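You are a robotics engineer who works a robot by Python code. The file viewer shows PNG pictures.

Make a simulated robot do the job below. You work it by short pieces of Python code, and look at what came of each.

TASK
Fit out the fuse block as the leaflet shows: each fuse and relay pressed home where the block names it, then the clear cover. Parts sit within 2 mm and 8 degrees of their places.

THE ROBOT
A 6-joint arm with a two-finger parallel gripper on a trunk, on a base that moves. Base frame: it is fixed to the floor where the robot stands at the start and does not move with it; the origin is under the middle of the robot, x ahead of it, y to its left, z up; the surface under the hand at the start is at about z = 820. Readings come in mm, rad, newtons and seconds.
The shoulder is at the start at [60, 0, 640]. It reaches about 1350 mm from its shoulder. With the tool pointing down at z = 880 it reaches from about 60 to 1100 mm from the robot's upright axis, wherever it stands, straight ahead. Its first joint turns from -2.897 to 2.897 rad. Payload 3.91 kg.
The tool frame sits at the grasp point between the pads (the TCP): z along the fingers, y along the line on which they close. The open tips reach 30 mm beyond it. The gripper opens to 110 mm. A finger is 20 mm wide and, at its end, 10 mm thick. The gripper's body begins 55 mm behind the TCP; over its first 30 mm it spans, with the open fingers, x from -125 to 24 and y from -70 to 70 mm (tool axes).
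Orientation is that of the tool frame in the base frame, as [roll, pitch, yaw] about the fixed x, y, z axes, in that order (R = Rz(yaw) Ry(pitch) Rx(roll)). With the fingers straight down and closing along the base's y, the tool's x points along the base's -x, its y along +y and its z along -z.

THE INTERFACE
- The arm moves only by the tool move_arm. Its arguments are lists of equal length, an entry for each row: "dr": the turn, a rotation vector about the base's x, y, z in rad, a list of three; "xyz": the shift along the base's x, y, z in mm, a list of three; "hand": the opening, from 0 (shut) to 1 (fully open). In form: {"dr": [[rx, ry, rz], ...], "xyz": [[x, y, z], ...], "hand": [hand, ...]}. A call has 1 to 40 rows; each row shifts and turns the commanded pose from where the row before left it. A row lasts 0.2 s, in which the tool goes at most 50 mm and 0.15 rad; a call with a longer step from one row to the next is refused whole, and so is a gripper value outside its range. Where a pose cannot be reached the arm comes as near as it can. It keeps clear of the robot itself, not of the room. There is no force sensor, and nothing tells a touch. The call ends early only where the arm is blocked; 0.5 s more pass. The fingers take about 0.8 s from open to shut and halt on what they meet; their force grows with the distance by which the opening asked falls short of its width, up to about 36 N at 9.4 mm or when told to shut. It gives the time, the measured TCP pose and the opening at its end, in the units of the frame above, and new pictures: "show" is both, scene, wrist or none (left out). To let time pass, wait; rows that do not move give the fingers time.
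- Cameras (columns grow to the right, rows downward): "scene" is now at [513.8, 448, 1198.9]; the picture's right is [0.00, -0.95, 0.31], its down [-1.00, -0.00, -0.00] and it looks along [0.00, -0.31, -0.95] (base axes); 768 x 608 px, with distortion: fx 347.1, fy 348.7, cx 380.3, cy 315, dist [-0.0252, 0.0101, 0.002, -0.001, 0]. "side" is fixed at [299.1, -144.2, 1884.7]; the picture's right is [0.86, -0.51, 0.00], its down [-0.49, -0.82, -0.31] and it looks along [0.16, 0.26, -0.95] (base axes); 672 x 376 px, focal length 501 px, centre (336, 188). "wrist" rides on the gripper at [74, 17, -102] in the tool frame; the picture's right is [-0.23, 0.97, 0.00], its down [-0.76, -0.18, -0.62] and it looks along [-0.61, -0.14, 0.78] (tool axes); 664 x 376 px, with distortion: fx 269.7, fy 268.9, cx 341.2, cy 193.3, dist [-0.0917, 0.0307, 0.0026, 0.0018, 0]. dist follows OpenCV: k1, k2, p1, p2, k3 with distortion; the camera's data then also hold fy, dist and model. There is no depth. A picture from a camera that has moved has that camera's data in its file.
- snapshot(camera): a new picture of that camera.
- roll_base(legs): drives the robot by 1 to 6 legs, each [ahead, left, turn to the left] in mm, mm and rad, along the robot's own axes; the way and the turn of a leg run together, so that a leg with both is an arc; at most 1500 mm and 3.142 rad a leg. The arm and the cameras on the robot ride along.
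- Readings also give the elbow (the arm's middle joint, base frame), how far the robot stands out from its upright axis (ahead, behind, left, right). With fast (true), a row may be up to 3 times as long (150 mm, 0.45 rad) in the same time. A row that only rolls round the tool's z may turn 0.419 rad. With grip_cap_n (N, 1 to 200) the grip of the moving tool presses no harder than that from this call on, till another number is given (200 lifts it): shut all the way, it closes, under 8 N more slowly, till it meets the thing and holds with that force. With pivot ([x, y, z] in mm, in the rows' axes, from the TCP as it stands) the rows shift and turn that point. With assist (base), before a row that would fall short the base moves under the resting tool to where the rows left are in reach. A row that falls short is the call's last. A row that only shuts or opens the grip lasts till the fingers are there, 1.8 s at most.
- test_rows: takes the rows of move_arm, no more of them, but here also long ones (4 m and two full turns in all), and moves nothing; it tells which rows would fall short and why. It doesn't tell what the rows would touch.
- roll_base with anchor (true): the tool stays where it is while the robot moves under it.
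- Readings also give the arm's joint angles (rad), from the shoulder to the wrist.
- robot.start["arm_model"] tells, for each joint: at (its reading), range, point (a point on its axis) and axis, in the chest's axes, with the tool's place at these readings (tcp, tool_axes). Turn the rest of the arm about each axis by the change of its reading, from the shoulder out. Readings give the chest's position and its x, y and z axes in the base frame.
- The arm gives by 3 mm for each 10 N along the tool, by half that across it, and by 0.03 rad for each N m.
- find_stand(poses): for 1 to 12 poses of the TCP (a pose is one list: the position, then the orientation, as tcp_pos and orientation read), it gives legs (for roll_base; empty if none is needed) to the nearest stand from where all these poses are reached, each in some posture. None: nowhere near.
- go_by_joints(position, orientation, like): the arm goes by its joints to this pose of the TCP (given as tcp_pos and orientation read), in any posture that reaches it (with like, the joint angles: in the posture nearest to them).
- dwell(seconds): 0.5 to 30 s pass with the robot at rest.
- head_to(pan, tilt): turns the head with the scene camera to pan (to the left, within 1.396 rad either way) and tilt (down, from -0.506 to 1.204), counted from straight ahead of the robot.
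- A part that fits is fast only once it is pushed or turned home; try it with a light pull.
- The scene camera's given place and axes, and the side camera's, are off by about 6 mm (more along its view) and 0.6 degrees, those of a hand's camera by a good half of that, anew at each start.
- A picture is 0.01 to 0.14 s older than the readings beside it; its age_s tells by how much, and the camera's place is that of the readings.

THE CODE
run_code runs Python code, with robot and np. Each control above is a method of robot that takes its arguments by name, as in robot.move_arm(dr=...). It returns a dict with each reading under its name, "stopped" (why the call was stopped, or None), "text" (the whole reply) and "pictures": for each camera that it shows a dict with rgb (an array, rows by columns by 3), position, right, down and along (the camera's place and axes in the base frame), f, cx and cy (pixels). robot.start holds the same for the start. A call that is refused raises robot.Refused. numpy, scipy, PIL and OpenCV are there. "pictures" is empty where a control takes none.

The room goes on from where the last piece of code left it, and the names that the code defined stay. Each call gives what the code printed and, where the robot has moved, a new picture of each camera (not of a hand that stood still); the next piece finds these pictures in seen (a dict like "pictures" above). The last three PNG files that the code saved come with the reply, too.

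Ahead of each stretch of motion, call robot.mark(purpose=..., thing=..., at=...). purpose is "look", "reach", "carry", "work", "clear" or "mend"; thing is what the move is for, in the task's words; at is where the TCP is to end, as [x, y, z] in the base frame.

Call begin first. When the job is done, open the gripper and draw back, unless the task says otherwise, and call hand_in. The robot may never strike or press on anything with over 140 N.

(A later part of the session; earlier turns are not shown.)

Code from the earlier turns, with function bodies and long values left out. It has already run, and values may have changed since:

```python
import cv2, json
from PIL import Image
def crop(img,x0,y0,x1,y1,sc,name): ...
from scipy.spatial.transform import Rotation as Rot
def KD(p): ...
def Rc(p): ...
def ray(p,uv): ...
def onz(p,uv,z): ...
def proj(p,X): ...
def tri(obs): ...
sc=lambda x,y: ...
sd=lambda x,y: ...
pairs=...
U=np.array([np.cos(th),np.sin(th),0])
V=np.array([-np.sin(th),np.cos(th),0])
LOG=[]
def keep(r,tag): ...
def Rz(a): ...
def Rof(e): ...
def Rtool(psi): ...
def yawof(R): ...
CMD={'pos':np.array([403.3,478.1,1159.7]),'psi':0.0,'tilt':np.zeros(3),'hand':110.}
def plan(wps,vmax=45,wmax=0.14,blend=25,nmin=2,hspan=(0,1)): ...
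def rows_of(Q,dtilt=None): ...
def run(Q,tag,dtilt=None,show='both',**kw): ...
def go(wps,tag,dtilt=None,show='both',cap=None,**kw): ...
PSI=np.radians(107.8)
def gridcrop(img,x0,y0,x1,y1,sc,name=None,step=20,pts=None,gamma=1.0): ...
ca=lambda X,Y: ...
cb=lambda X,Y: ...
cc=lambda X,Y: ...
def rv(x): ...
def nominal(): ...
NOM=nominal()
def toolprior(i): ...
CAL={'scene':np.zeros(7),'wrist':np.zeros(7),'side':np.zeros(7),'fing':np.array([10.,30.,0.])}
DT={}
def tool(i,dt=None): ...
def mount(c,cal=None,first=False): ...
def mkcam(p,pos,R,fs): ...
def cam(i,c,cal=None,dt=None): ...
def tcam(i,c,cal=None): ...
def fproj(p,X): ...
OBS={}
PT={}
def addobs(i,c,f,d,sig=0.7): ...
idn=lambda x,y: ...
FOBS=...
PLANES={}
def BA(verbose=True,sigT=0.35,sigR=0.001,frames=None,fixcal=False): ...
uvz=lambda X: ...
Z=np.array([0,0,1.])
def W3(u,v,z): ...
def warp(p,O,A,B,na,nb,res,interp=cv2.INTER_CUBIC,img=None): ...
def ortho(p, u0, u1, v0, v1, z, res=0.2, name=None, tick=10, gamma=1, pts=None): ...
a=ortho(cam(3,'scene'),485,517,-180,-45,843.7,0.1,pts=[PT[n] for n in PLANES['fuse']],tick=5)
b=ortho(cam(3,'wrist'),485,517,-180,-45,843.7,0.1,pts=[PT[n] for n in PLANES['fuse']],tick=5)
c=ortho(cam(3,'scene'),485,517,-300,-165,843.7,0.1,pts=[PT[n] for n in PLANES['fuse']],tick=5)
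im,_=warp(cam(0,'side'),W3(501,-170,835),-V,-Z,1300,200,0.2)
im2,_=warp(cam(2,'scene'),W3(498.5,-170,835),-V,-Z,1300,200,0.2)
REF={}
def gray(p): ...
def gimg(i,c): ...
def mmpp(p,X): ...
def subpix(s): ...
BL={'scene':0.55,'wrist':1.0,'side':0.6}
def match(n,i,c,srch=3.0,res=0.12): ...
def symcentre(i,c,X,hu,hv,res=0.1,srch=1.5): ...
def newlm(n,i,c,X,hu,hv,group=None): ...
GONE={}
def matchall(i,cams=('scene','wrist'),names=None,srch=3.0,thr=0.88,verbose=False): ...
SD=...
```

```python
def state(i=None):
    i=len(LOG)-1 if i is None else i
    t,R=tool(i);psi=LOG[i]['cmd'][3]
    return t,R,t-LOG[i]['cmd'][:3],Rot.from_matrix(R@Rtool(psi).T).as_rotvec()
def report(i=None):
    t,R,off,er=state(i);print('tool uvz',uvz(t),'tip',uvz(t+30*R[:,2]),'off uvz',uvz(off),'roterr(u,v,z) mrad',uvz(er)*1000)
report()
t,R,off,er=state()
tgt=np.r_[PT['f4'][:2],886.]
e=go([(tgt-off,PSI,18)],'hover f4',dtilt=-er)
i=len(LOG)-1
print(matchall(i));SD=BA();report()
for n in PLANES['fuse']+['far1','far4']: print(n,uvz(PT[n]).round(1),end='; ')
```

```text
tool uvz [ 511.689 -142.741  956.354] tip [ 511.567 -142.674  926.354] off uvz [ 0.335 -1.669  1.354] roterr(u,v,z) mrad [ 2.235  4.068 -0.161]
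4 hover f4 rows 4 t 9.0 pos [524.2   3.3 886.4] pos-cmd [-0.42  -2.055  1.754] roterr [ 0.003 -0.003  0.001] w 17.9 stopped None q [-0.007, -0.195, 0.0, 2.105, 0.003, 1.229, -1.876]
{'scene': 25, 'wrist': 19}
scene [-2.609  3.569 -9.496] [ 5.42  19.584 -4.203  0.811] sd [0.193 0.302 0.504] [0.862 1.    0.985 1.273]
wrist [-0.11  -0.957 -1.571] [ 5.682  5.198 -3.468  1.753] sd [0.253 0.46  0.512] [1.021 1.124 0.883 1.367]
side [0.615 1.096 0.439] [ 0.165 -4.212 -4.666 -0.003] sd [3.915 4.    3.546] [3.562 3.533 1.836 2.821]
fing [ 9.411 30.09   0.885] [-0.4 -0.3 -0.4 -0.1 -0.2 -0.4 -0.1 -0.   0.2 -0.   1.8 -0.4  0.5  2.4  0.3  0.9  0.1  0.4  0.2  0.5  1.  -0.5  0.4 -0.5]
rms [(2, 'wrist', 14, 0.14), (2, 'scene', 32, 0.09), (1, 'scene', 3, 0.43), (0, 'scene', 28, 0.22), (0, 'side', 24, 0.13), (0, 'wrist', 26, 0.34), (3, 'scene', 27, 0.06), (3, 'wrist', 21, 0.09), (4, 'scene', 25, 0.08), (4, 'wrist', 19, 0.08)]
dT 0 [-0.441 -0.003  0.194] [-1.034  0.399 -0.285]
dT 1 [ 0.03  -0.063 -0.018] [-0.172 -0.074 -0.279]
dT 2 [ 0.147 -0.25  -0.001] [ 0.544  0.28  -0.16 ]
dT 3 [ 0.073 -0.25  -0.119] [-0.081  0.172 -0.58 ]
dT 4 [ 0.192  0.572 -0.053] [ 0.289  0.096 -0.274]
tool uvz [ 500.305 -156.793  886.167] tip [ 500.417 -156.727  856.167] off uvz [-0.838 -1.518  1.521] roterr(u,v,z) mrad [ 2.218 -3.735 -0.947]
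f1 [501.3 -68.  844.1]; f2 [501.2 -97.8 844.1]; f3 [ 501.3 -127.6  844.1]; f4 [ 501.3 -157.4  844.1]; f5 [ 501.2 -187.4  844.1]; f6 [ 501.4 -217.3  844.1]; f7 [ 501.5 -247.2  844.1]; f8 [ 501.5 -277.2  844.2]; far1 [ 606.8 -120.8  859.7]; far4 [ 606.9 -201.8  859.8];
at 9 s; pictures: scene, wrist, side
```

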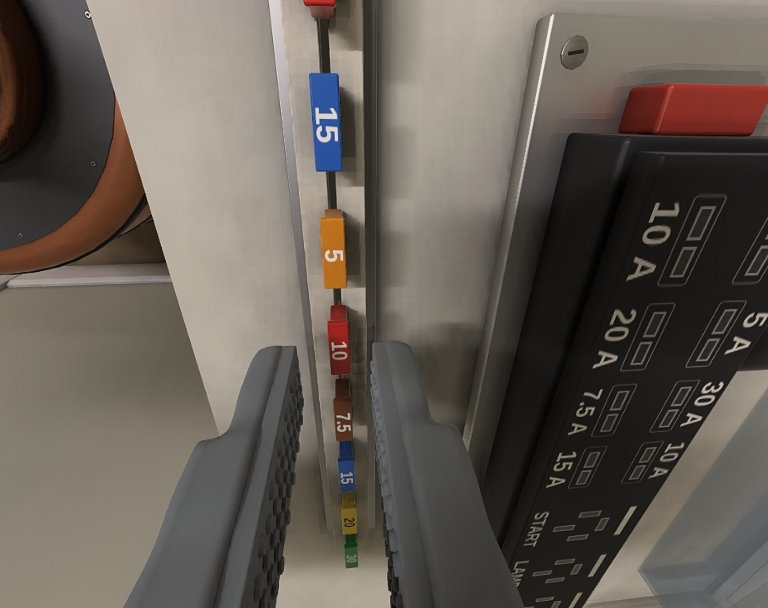

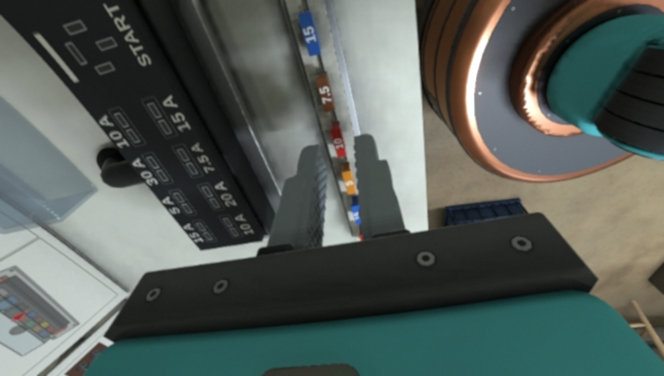

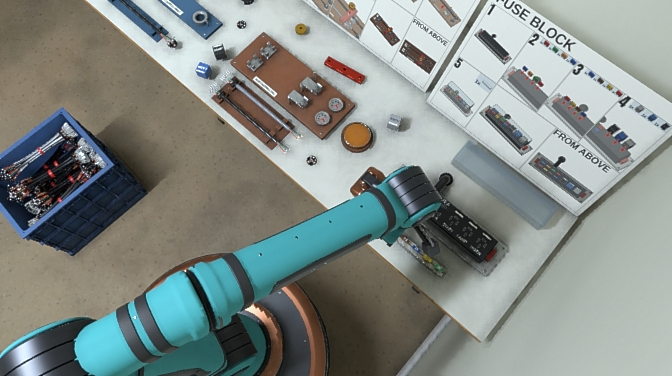

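```python
p=cam(4,'scene')
gridcrop(p['rgb'],280,190,400,470,4.5,'a.png',gamma=.8)
# end faces of fuses: warp onto plane v=const
ims=[]
for k in (4,5,6):
    X=PT[f'f{k}']
    im,_=warp(p,X+V*9.55-Z*7,U,-Z,321,521,0.05);im=np.ascontiguousarray(im)
    for d in range(0,20,2):
        y=int(260+(d-7)/0.05);cv2.line(im,(0,y),(25,y),(255,255,0),1);cv2.putText(im,str(d),(28,y+4),0,.4,(255,255,0),1)
    ims.append(im)
Image.fromarray(np.hstack(ims)).save('b.png')
ortho(p,485,517,-200,-80,844.1,0.1,'c.png',pts=[PT[n] for n in PLANES['fuse']],tick=5);
```

```text
at 9 s; pictures: a.png, b.png, c.png
```

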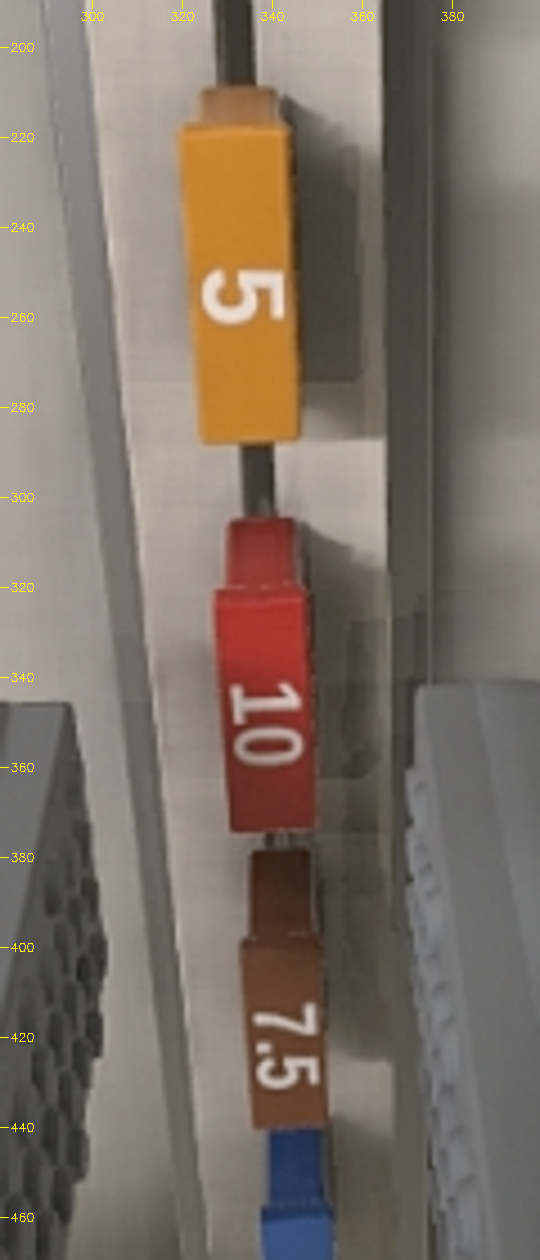

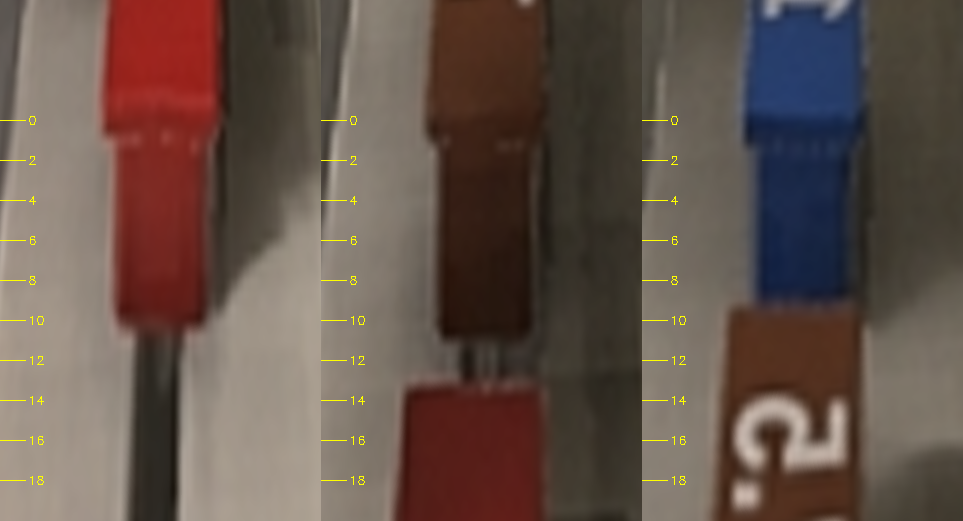

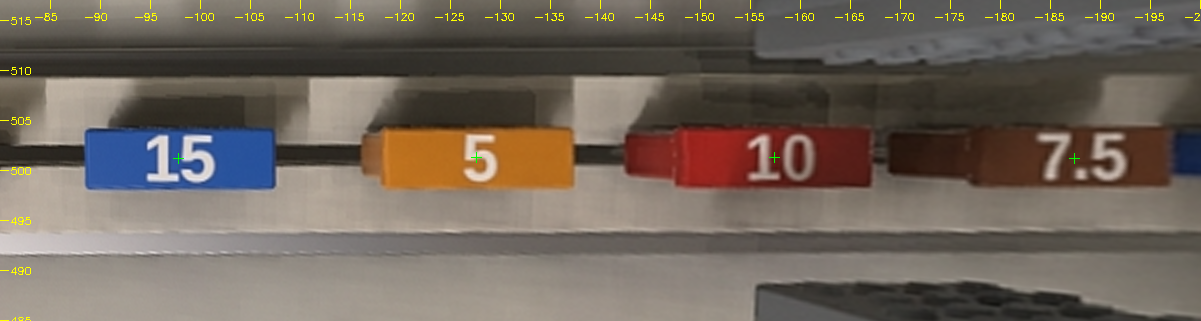

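```python
def fcentre(i,k):
    return PT[f'f{k}']
t,R,off,er=state()
tip=PT['f4']-Z*9
tgt=tip-30*R[:,2]
e=go([(tgt-off,PSI,13)],'at f4',vmax=15)
i=len(LOG)-1
print(matchall(i));SD=BA(verbose=False);report();print(uvz(PT['f4']))
```

```text
5 at f4 rows 3 t 10.7 pos [524.6   3.  864. ] pos-cmd [-1.052 -1.929  0.392] roterr [-0.     0.001  0.   ] w 13.3 stopped None q [-0.007, -0.183, 0.0, 2.133, 0.0, 1.19, -1.874]
{'scene': 12, 'wrist': 16}
tool uvz [ 500.977 -157.204  864.901] tip [ 500.974 -157.182  834.901] off uvz [-1.019 -1.208  1.293] roterr(u,v,z) mrad [ 0.717  0.093 -1.076]
[ 501.304 -157.525  844.021]
at 11 s; pictures: scene, wrist, side
```

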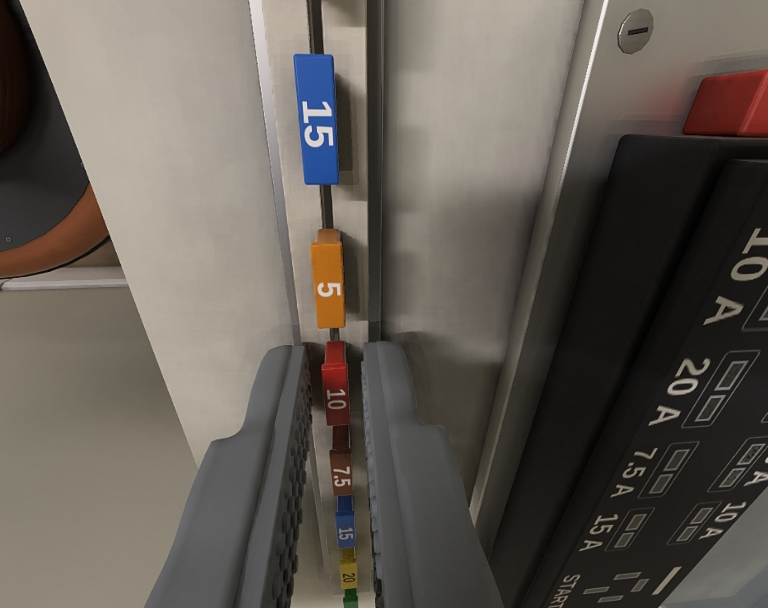

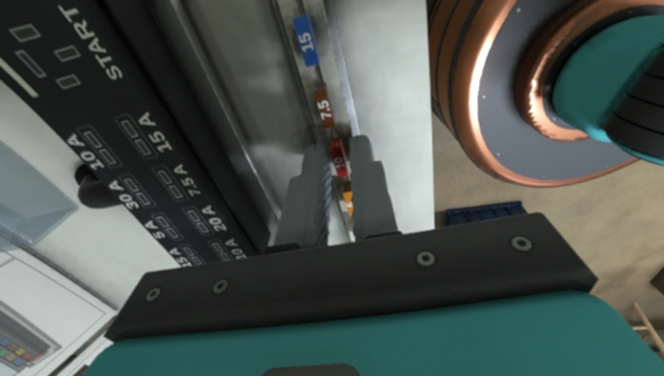

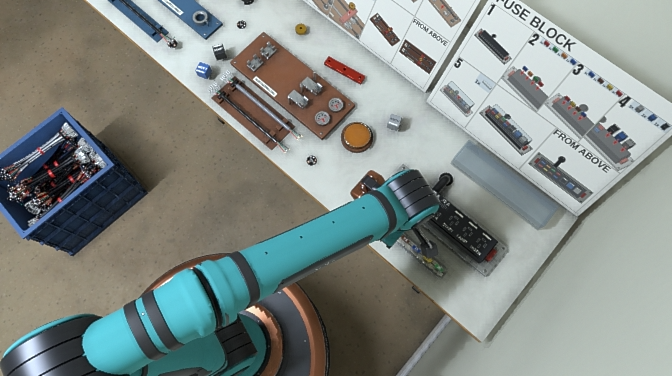

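```python
def grip(w,tag,n=1,cap=None,show='both'):
    Q=np.tile(np.r_[CMD['pos'],CMD['psi'],w],(n+1,1))
    return run(Q,tag,show=show,**({} if cap is None else {'grip_cap_n':cap}))
e=grip(0,'shut f4')
i=len(LOG)-1
GONE['f4']=i
print(matchall(i));SD=BA(verbose=False);report()
a=gridcrop(LOG[i-1]['pics']['scene']['rgb'],280,310,400,460,5,gamma=.7)
b=gridcrop(LOG[i]['pics']['scene']['rgb'],280,310,400,460,5,gamma=.7)
Image.fromarray(np.hstack([a,b])).save('a.png')
```

```text
6 shut f4 rows 1 t 11.3 pos [524.6   2.7 864.1] pos-cmd [-1.052 -2.229  0.492] roterr [ 0.005 -0.008  0.   ] w 5.1 stopped None q [-0.005, -0.187, 0.0, 2.136, 0.005, 1.183, -1.878]
{'scene': 8, 'wrist': 16}
tool uvz [ 500.749 -157.602  864.808] tip [ 501.01 -157.55  834.81] off uvz [-1.247 -1.606  1.201] roterr(u,v,z) mrad [ 1.734 -8.697 -1.431]
at 11 s; pictures: scene, wrist, side, a.png
```

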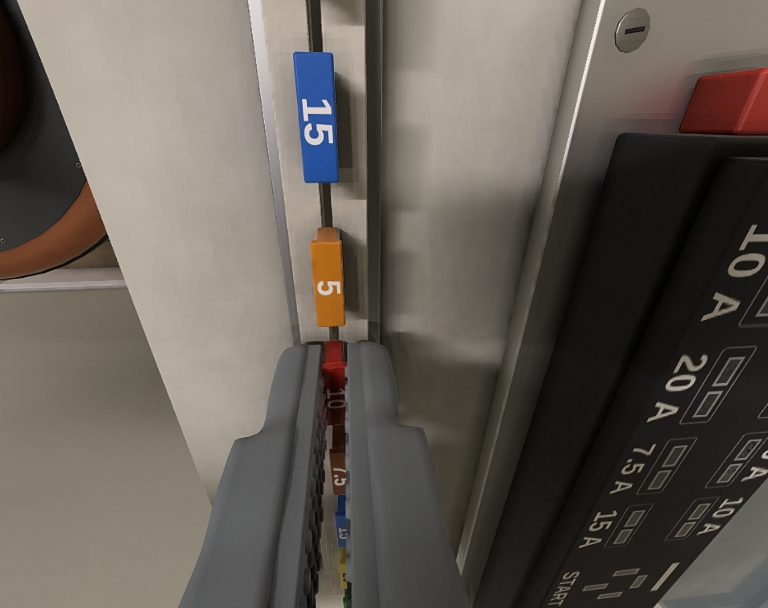

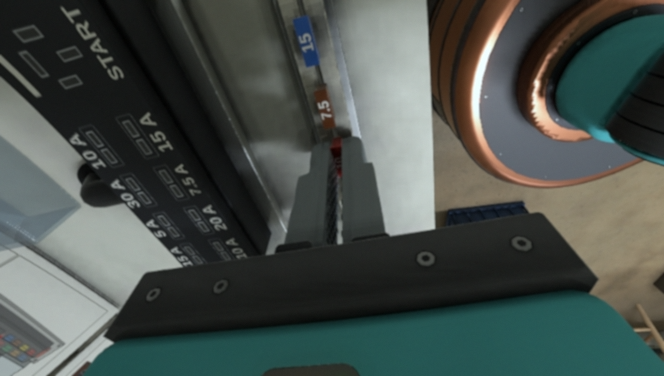

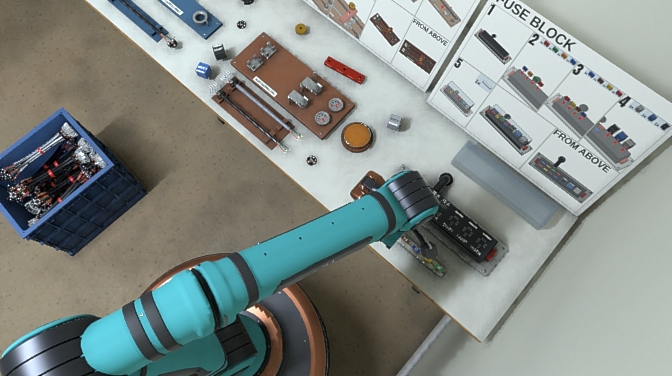

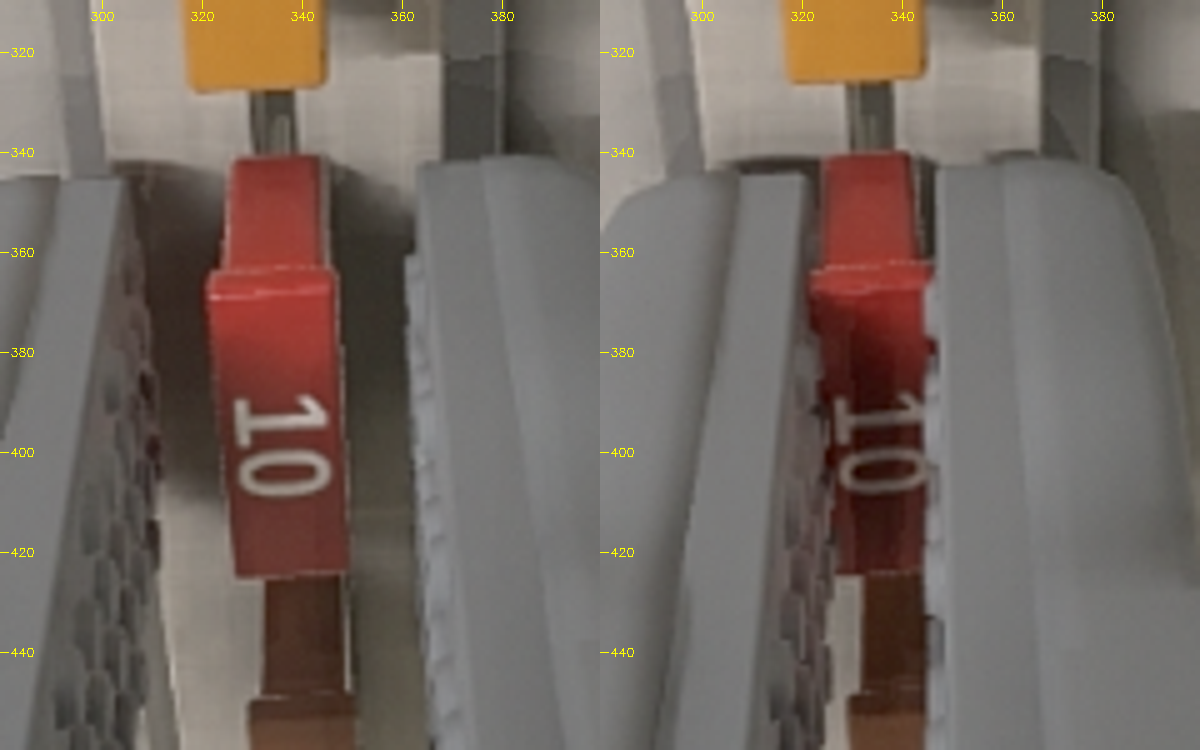

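```python
off=W3(-1.0,-1.3,1.3)
tgt=np.r_[PT['far4'][:2],908.]-off
robot.mark(purpose='carry',thing='red 10 A fuse',at=[round(x) for x in np.r_[PT['far4'][:2],893.]])
c=CMD['pos'].copy()
Q=plan([(np.r_[c[:2],912],PSI,0),(np.r_[tgt[:2],922],PSI,0),(tgt,PSI,0)],vmax=30,blend=14)
print(np.array([uvz(q[:3]) for q in Q]).round(1))
e=run(Q,'over far4')
i=len(LOG)-1
print(matchall(i));SD=BA(verbose=False);report();print(uvz(PT['far4']))
gridcrop(LOG[i]['pics']['scene']['rgb'],260,230,420,440,5,'a.png',gamma=.7)
gridcrop(LOG[i]['pics']['wrist']['rgb'],280,90,400,210,8,'b.png',gamma=.7);
```

```text
[[ 502.  -156.   863.6]
 [ 502.  -156.   871.1]
 [ 502.  -156.   893.5]
 [ 512.5 -160.4  912.9]
 [ 539.8 -172.   915.6]
 [ 567.2 -183.5  918.2]
 [ 594.6 -195.1  920.7]
 [ 607.4 -200.5  913.5]
 [ 608.  -200.7  906.7]]
7 over far4 rows 8 t 13.4 pos [637.8  -7.3 908.9] pos-cmd [-2.452 -2.043  2.2  ] roterr [ 0.004 -0.006  0.   ] w 5.1 stopped None q [0.014, -0.016, 0.0, 1.887, 0.003, 1.26, -1.897]
{'scene': 8, 'wrist': 9}
tool uvz [ 604.992 -202.002  908.041] tip [ 605.235 -201.976  878.042] off uvz [-3.003 -1.275  1.341] roterr(u,v,z) mrad [ 0.89  -8.109 -1.075]
[ 606.923 -202.155  859.56 ]
at 13 s; pictures: scene, wrist, side, a.png, b.png
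```

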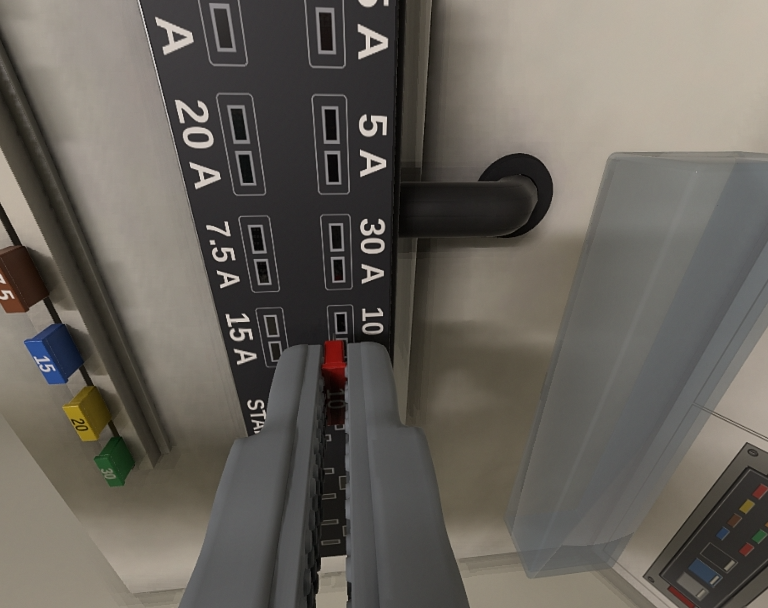

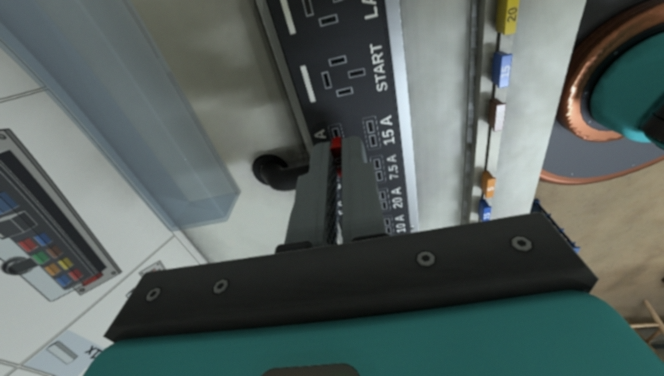

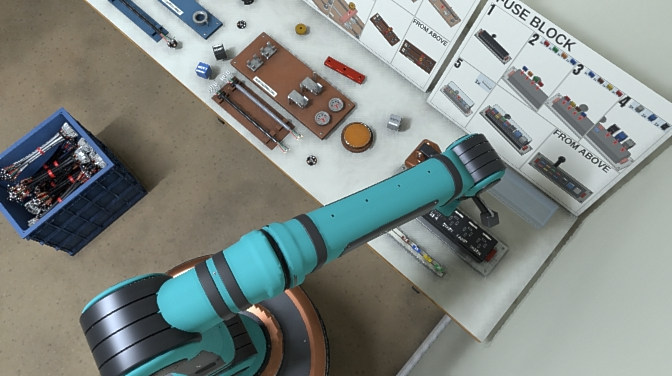

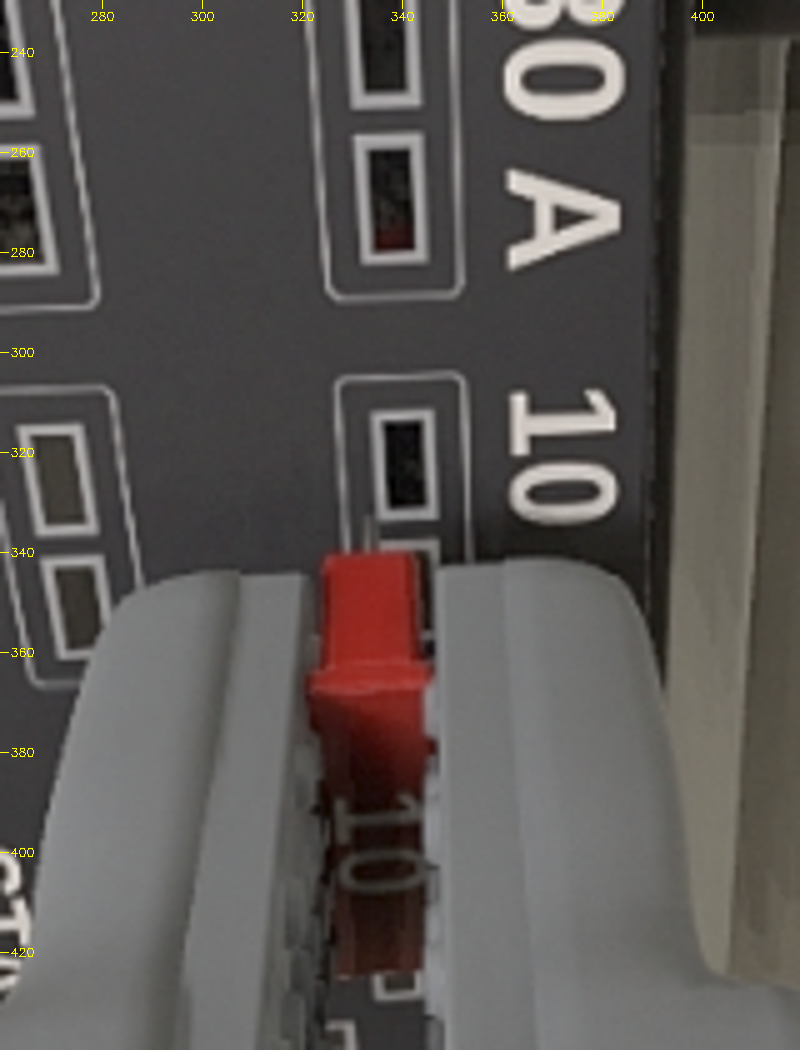

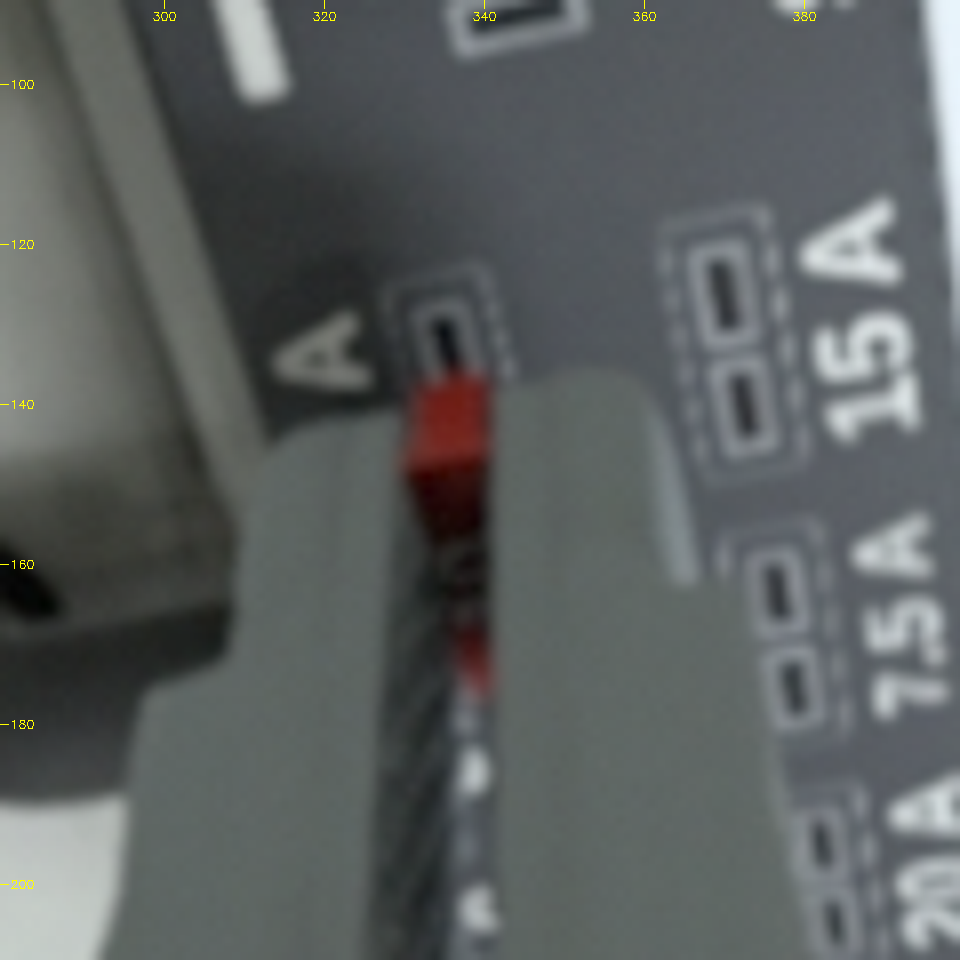

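```python
i=len(LOG)-1
for c in('scene','wrist'):
    for n in REF:
        r=match(n,i,c)
        if r is not None and n not in GONE: print(c,n,round(float(r[1]),2),r[2].round(2),end=' | ')
    print()
for n in('far2','far3','near2','near3'):
    X,q=symcentre(i,'scene',PT[n],5,12);print(n,uvz(X),uvz(PT[n]),q)
t6,R6=tool(6)
fh=R6.T@(PT['f4']-t6);print('fuse top in hand',fh)
def fusewire(top,R,L=19.1,bl=6.5,H=12.3):
    # R columns: long axis, thin axis, down
    segs=[]
    def box(hx,hy,z0,z1,x0=0):
        c=[np.array([x0+a*hx,b*hy,z]) for z in(z0,z1) for a,b in((-1,-1),(1,-1),(1,1),(-1,1))]
        for a,b in((0,1),(1,2),(2,3),(3,0),(4,5),(5,6),(6,7),(7,4),(0,4),(1,5),(2,6),(3,7)): segs.append((top+R@c[a],top+R@c[b]))
    box(L/2,3.0,0,1.5);box(L/2-.3,2.5,1.5,H);box(2.6,.35,H,H+bl,-4.65)
    return segs
def overlay(p,segs,x0,y0,x1,y1,sc,gamma=.7,col=(0,255,0)):
    im=gridcrop(p['rgb'],x0,y0,x1,y1,sc,gamma=gamma)
    for a,b in segs:
        uv=((fproj(p,[a,b])-[x0,y0]+.5)*sc-.5)*16
        cv2.line(im,tuple(int(x) for x in uv[0]),tuple(int(x) for x in uv[1]),col,1,cv2.LINE_AA,4)
    return im
segs=fusewire(fh,np.eye(3))
a=overlay(tcam(i,'scene'),segs,305,310,365,440,9);b=overlay(tcam(i,'wrist'),segs,315,115,365,180,18)
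Image.fromarray(np.hstack([a,b])).save('a.png')
ortho(cam(i,'scene'),565,630,-215,-110,PT['far4'][2],0.08,'b.png',gamma=.7,tick=5,pts=[PT[n] for n in PLANES['block']]);
```

```text
scene far2 0.84 [-0.03 -0.01] | scene Lfar2 0.99 [ 0.01 -0.  ] | scene far3 0.86 [-0.01  0.  ] | scene Lfar3 0.99 [-0. -0.] | scene far4 0.47 [ 0.02 -0.02] | scene Lfar4 0.77 [0.02 0.04] | scene near2 0.82 [-0.06  0.01] | scene Lnear2 0.99 [-0.01 -0.  ] | scene near3 0.84 [-0.02  0.01] | scene Lnear3 0.98 [0.01 0.  ] | scene near4 0.64 [-0.02 -0.01] | scene Lnear4 0.98 [0.   0.01] | scene f6 0.95 [0.02 0.  ] | scene f7 0.92 [0.05 0.05] | scene f8 0.94 [ 0.03 -0.  ] | scene name1 0.67 [0.07 0.04] | scene sock2 -0.02 [-0.11  0.05] | scene sock3 0.09 [ 0.36 -0.17] | 
wrist Lfar2 0.66 [1.19 0.17] | wrist Lfar4 0.68 [ 0.11 -0.15] | wrist near1 0.59 [-0.2  -0.39] | wrist Lnear1 0.97 [-0.01  0.02] | wrist near2 0.77 [0.02 0.19] | wrist Lnear2 0.98 [0.01 0.06] | wrist near3 0.73 [-0.    0.08] | wrist Lnear3 0.98 [-0.02  0.03] | wrist near4 0.7 [-0.    0.08] | wrist Lnear4 0.98 [-0.01 -0.01] | wrist f2 0.93 [-0.   -0.08] | wrist f3 0.94 [-0.41  0.03] | wrist f6 0.43 [-0.32  0.04] | wrist f7 0.93 [-0.25  0.04] | wrist bar1 0.98 [ 0.02 -0.06] | wrist sock1 0.77 [-0.05  0.05] | wrist name1 0.94 [0.01 0.02] | wrist screwB 0.69 [ 1.84 -1.62] | 
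far2 [ 606.791 -148.05   859.515] [ 606.845 -148.031  859.515] 0.9581125
far3 [ 606.852 -175.099  859.541] [ 606.869 -175.087  859.541] 0.9586638
near2 [ 585.765 -148.112  859.483] [ 585.818 -148.105  859.483] 0.9644559
near3 [ 585.828 -175.141  859.54 ] [ 585.838 -175.167  859.54 ] 0.96126896
fuse top in hand [ 0.087 -0.302 20.943]
at 13 s; pictures: a.png, b.png
```

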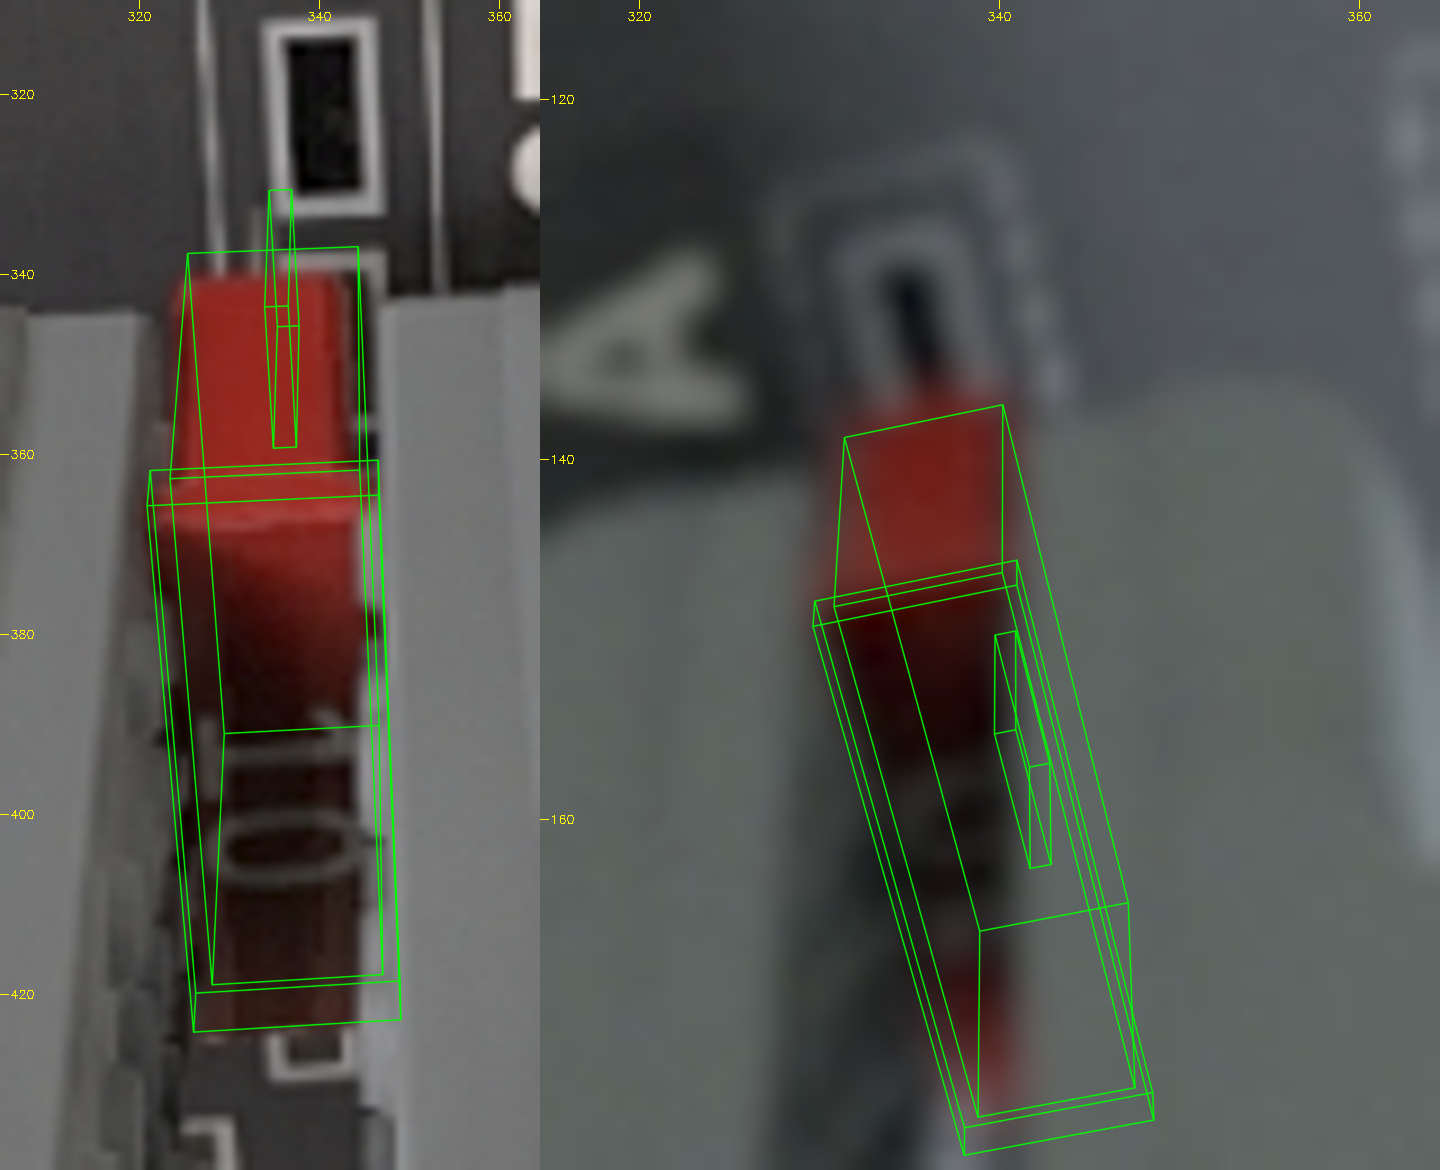

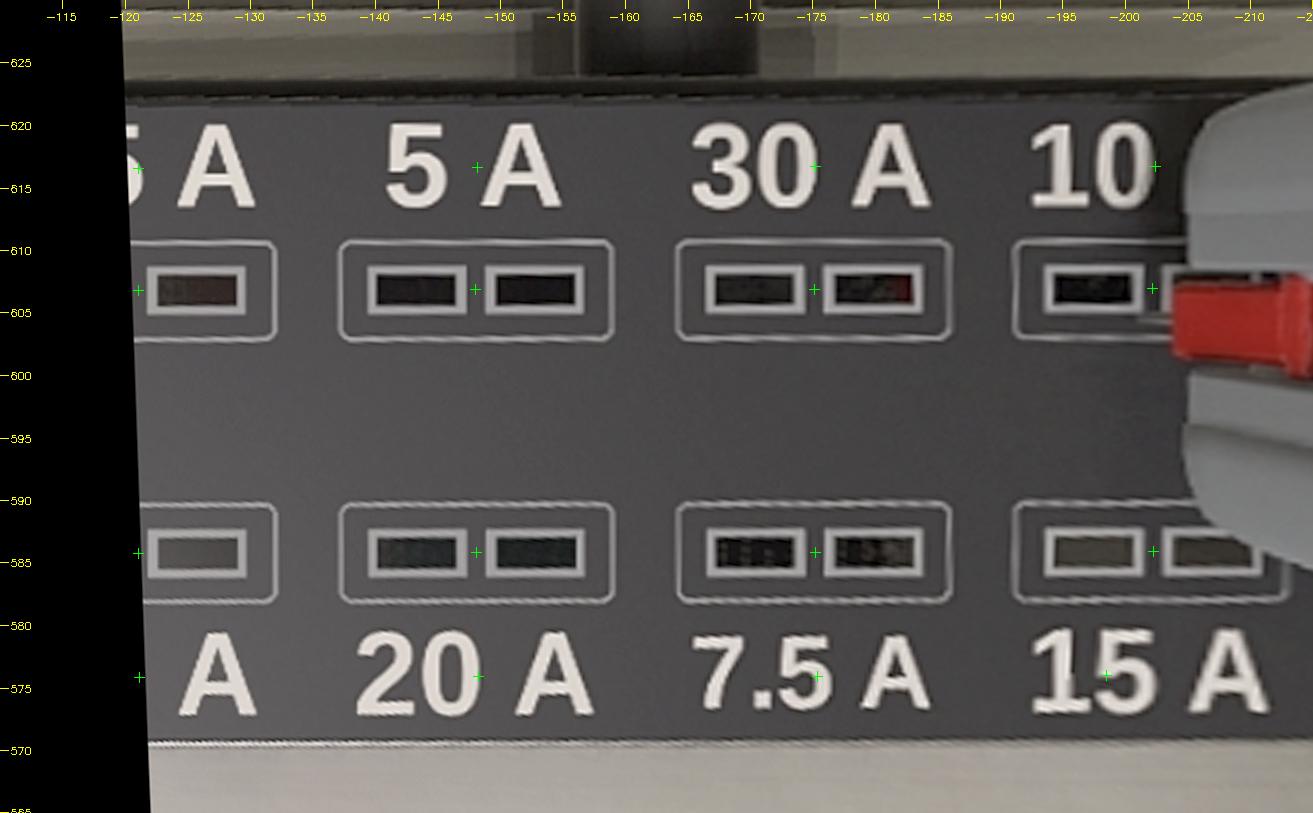

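```python
RW=np.array([-V,-U,-Z]).T
segs=sum([fusewire(PT[f'f{k}'],RW) for k in(5,6,7,8)],[])
a=gridcrop(LOG[7]['pics']['scene']['rgb'],0,235,140,495,4.5,gamma=.7)
b=overlay(cam(7,'scene'),segs,0,235,140,495,4.5)
Image.fromarray(np.hstack([a,b])).save('a.png')
segs=sum([fusewire(PT[f'f{k}'],RW) for k in(2,3,4,5)],[])
a=overlay(cam(5,'scene'),segs,285,40,360,250,5.5);b=overlay(cam(5,'scene'),segs,295,300,370,510,5.5)
segs=sum([fusewire(PT[f'f{k}'],RW) for k in(4,5,6)],[])
c=overlay(cam(5,'wrist'),segs,290,80,355,185,11)
Image.fromarray(np.hstack([a,b,c])).save('b.png')
print([uvz(PT[f'f{k}']) for k in range(1,9)],CAL)
```

```text
[array([501.186, -68.222, 843.865]), array([501.079, -98.021, 843.873]), array([ 501.163, -127.848,  843.888]), array([ 501.167, -157.727,  843.876]), array([ 501.06 , -187.678,  843.906]), array([ 501.279, -217.659,  843.838]), array([ 501.293, -247.578,  843.879]), array([ 501.393, -277.748,  843.875])] {'scene': array([-2.584,  3.619, -9.589,  0.006,  0.02 , -0.004,  0.   ]), 'wrist': array([ 0.021, -0.977, -1.913,  0.006,  0.004, -0.004,  0.003]), 'side': array([ 0.584,  1.103, -0.633, -0.   , -0.004, -0.004, -0.   ]), 'fing': array([ 9.435, 30.041,  0.904])}
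at 13 s; pictures: a.png, b.png
```

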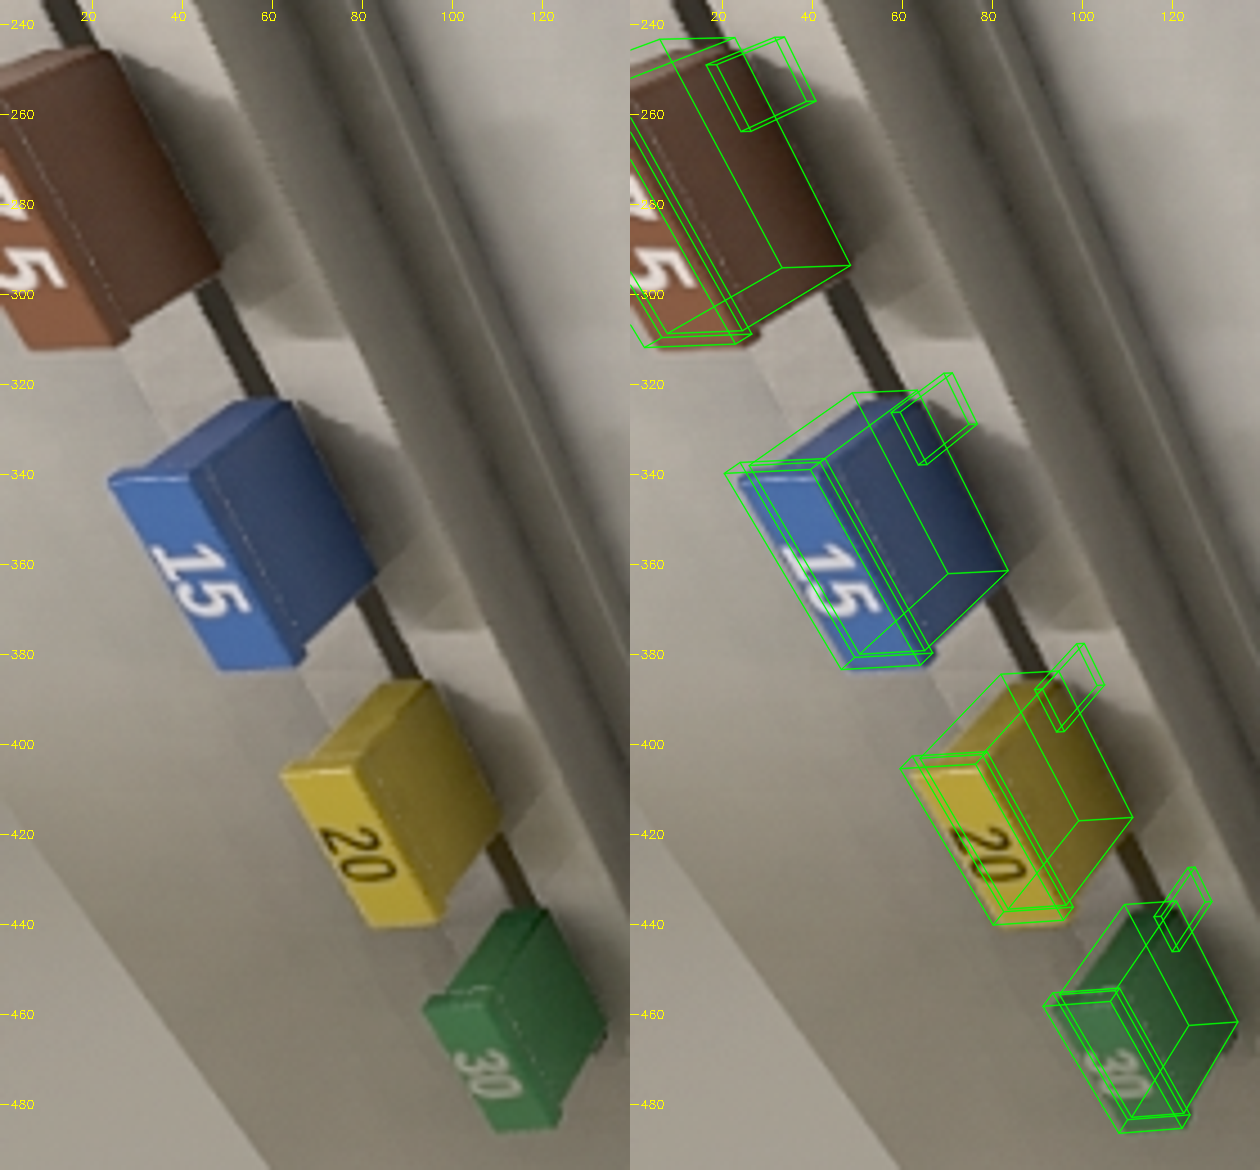

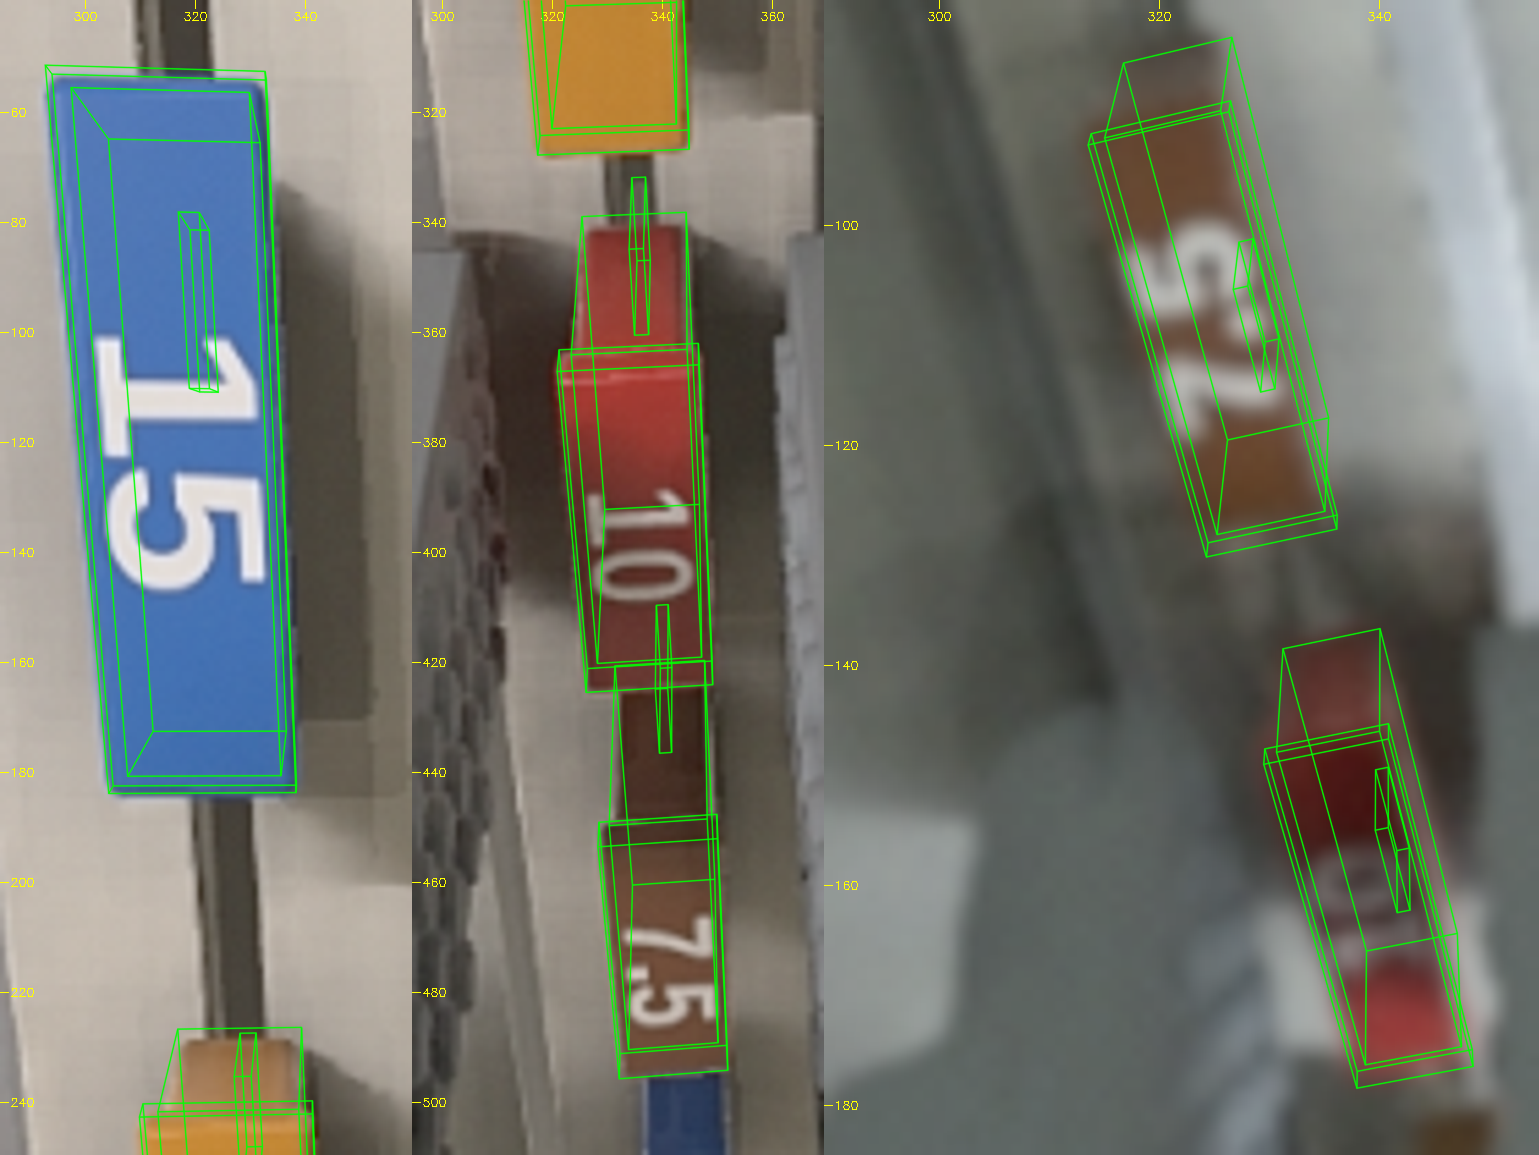

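```python
for n in('far2','far3','near2','near3'): pass
def held(h,i=None):
    t,R=tool(len(LOG)-1 if i is None else i);return t+R@h
def upd(verbose=False):
    i=len(LOG)-1;c=matchall(i);BA(verbose=verbose);print('matched',c,end=' ');report()
HB=np.array([0.4,0.2,39.4])
print('blade',uvz(held(HB)),'slot',uvz(PT['far4']))
d=PT['far4']+Z*2.0-held(HB);print(uvz(d))
e=go([(CMD['pos']+d,PSI,0)],'align far4',vmax=10)
upd();print('blade-slot',uvz(held(HB)-PT['far4']))
def closeup(i=None,name='a.png'):
    i=len(LOG)-1 if i is None else i
    a=gridcrop(LOG[i]['pics']['scene']['rgb'],290,290,380,400,8,gamma=.7)
    b=gridcrop(LOG[i]['pics']['wrist']['rgb'],312,115,362,170,16,gamma=.7)
    Image.fromarray(np.hstack([a,b])).save(name)
closeup()
```

```text
blade [ 605.111 -202.367  868.641] slot [ 606.923 -202.155  859.56 ]
[ 1.812  0.212 -7.081]
8 align far4 rows 2 t 14.2 pos [640.   -5.5 900.9] pos-cmd [-1.912 -0.999  1.281] roterr [ 0.004 -0.005  0.001] w 5.1 stopped None q [0.01, -0.01, 0.0, 1.894, 0.003, 1.25, -1.892]
matched {'scene': 8, 'wrist': 6} tool uvz [ 607.221 -201.014  900.927] tip [ 607.398 -200.99   870.927] off uvz [-2.586 -0.499  1.308] roterr(u,v,z) mrad [ 0.8   -5.905 -1.376]
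blade-slot [0.29  0.802 1.933]
at 14 s; pictures: scene, wrist, side, a.png
```

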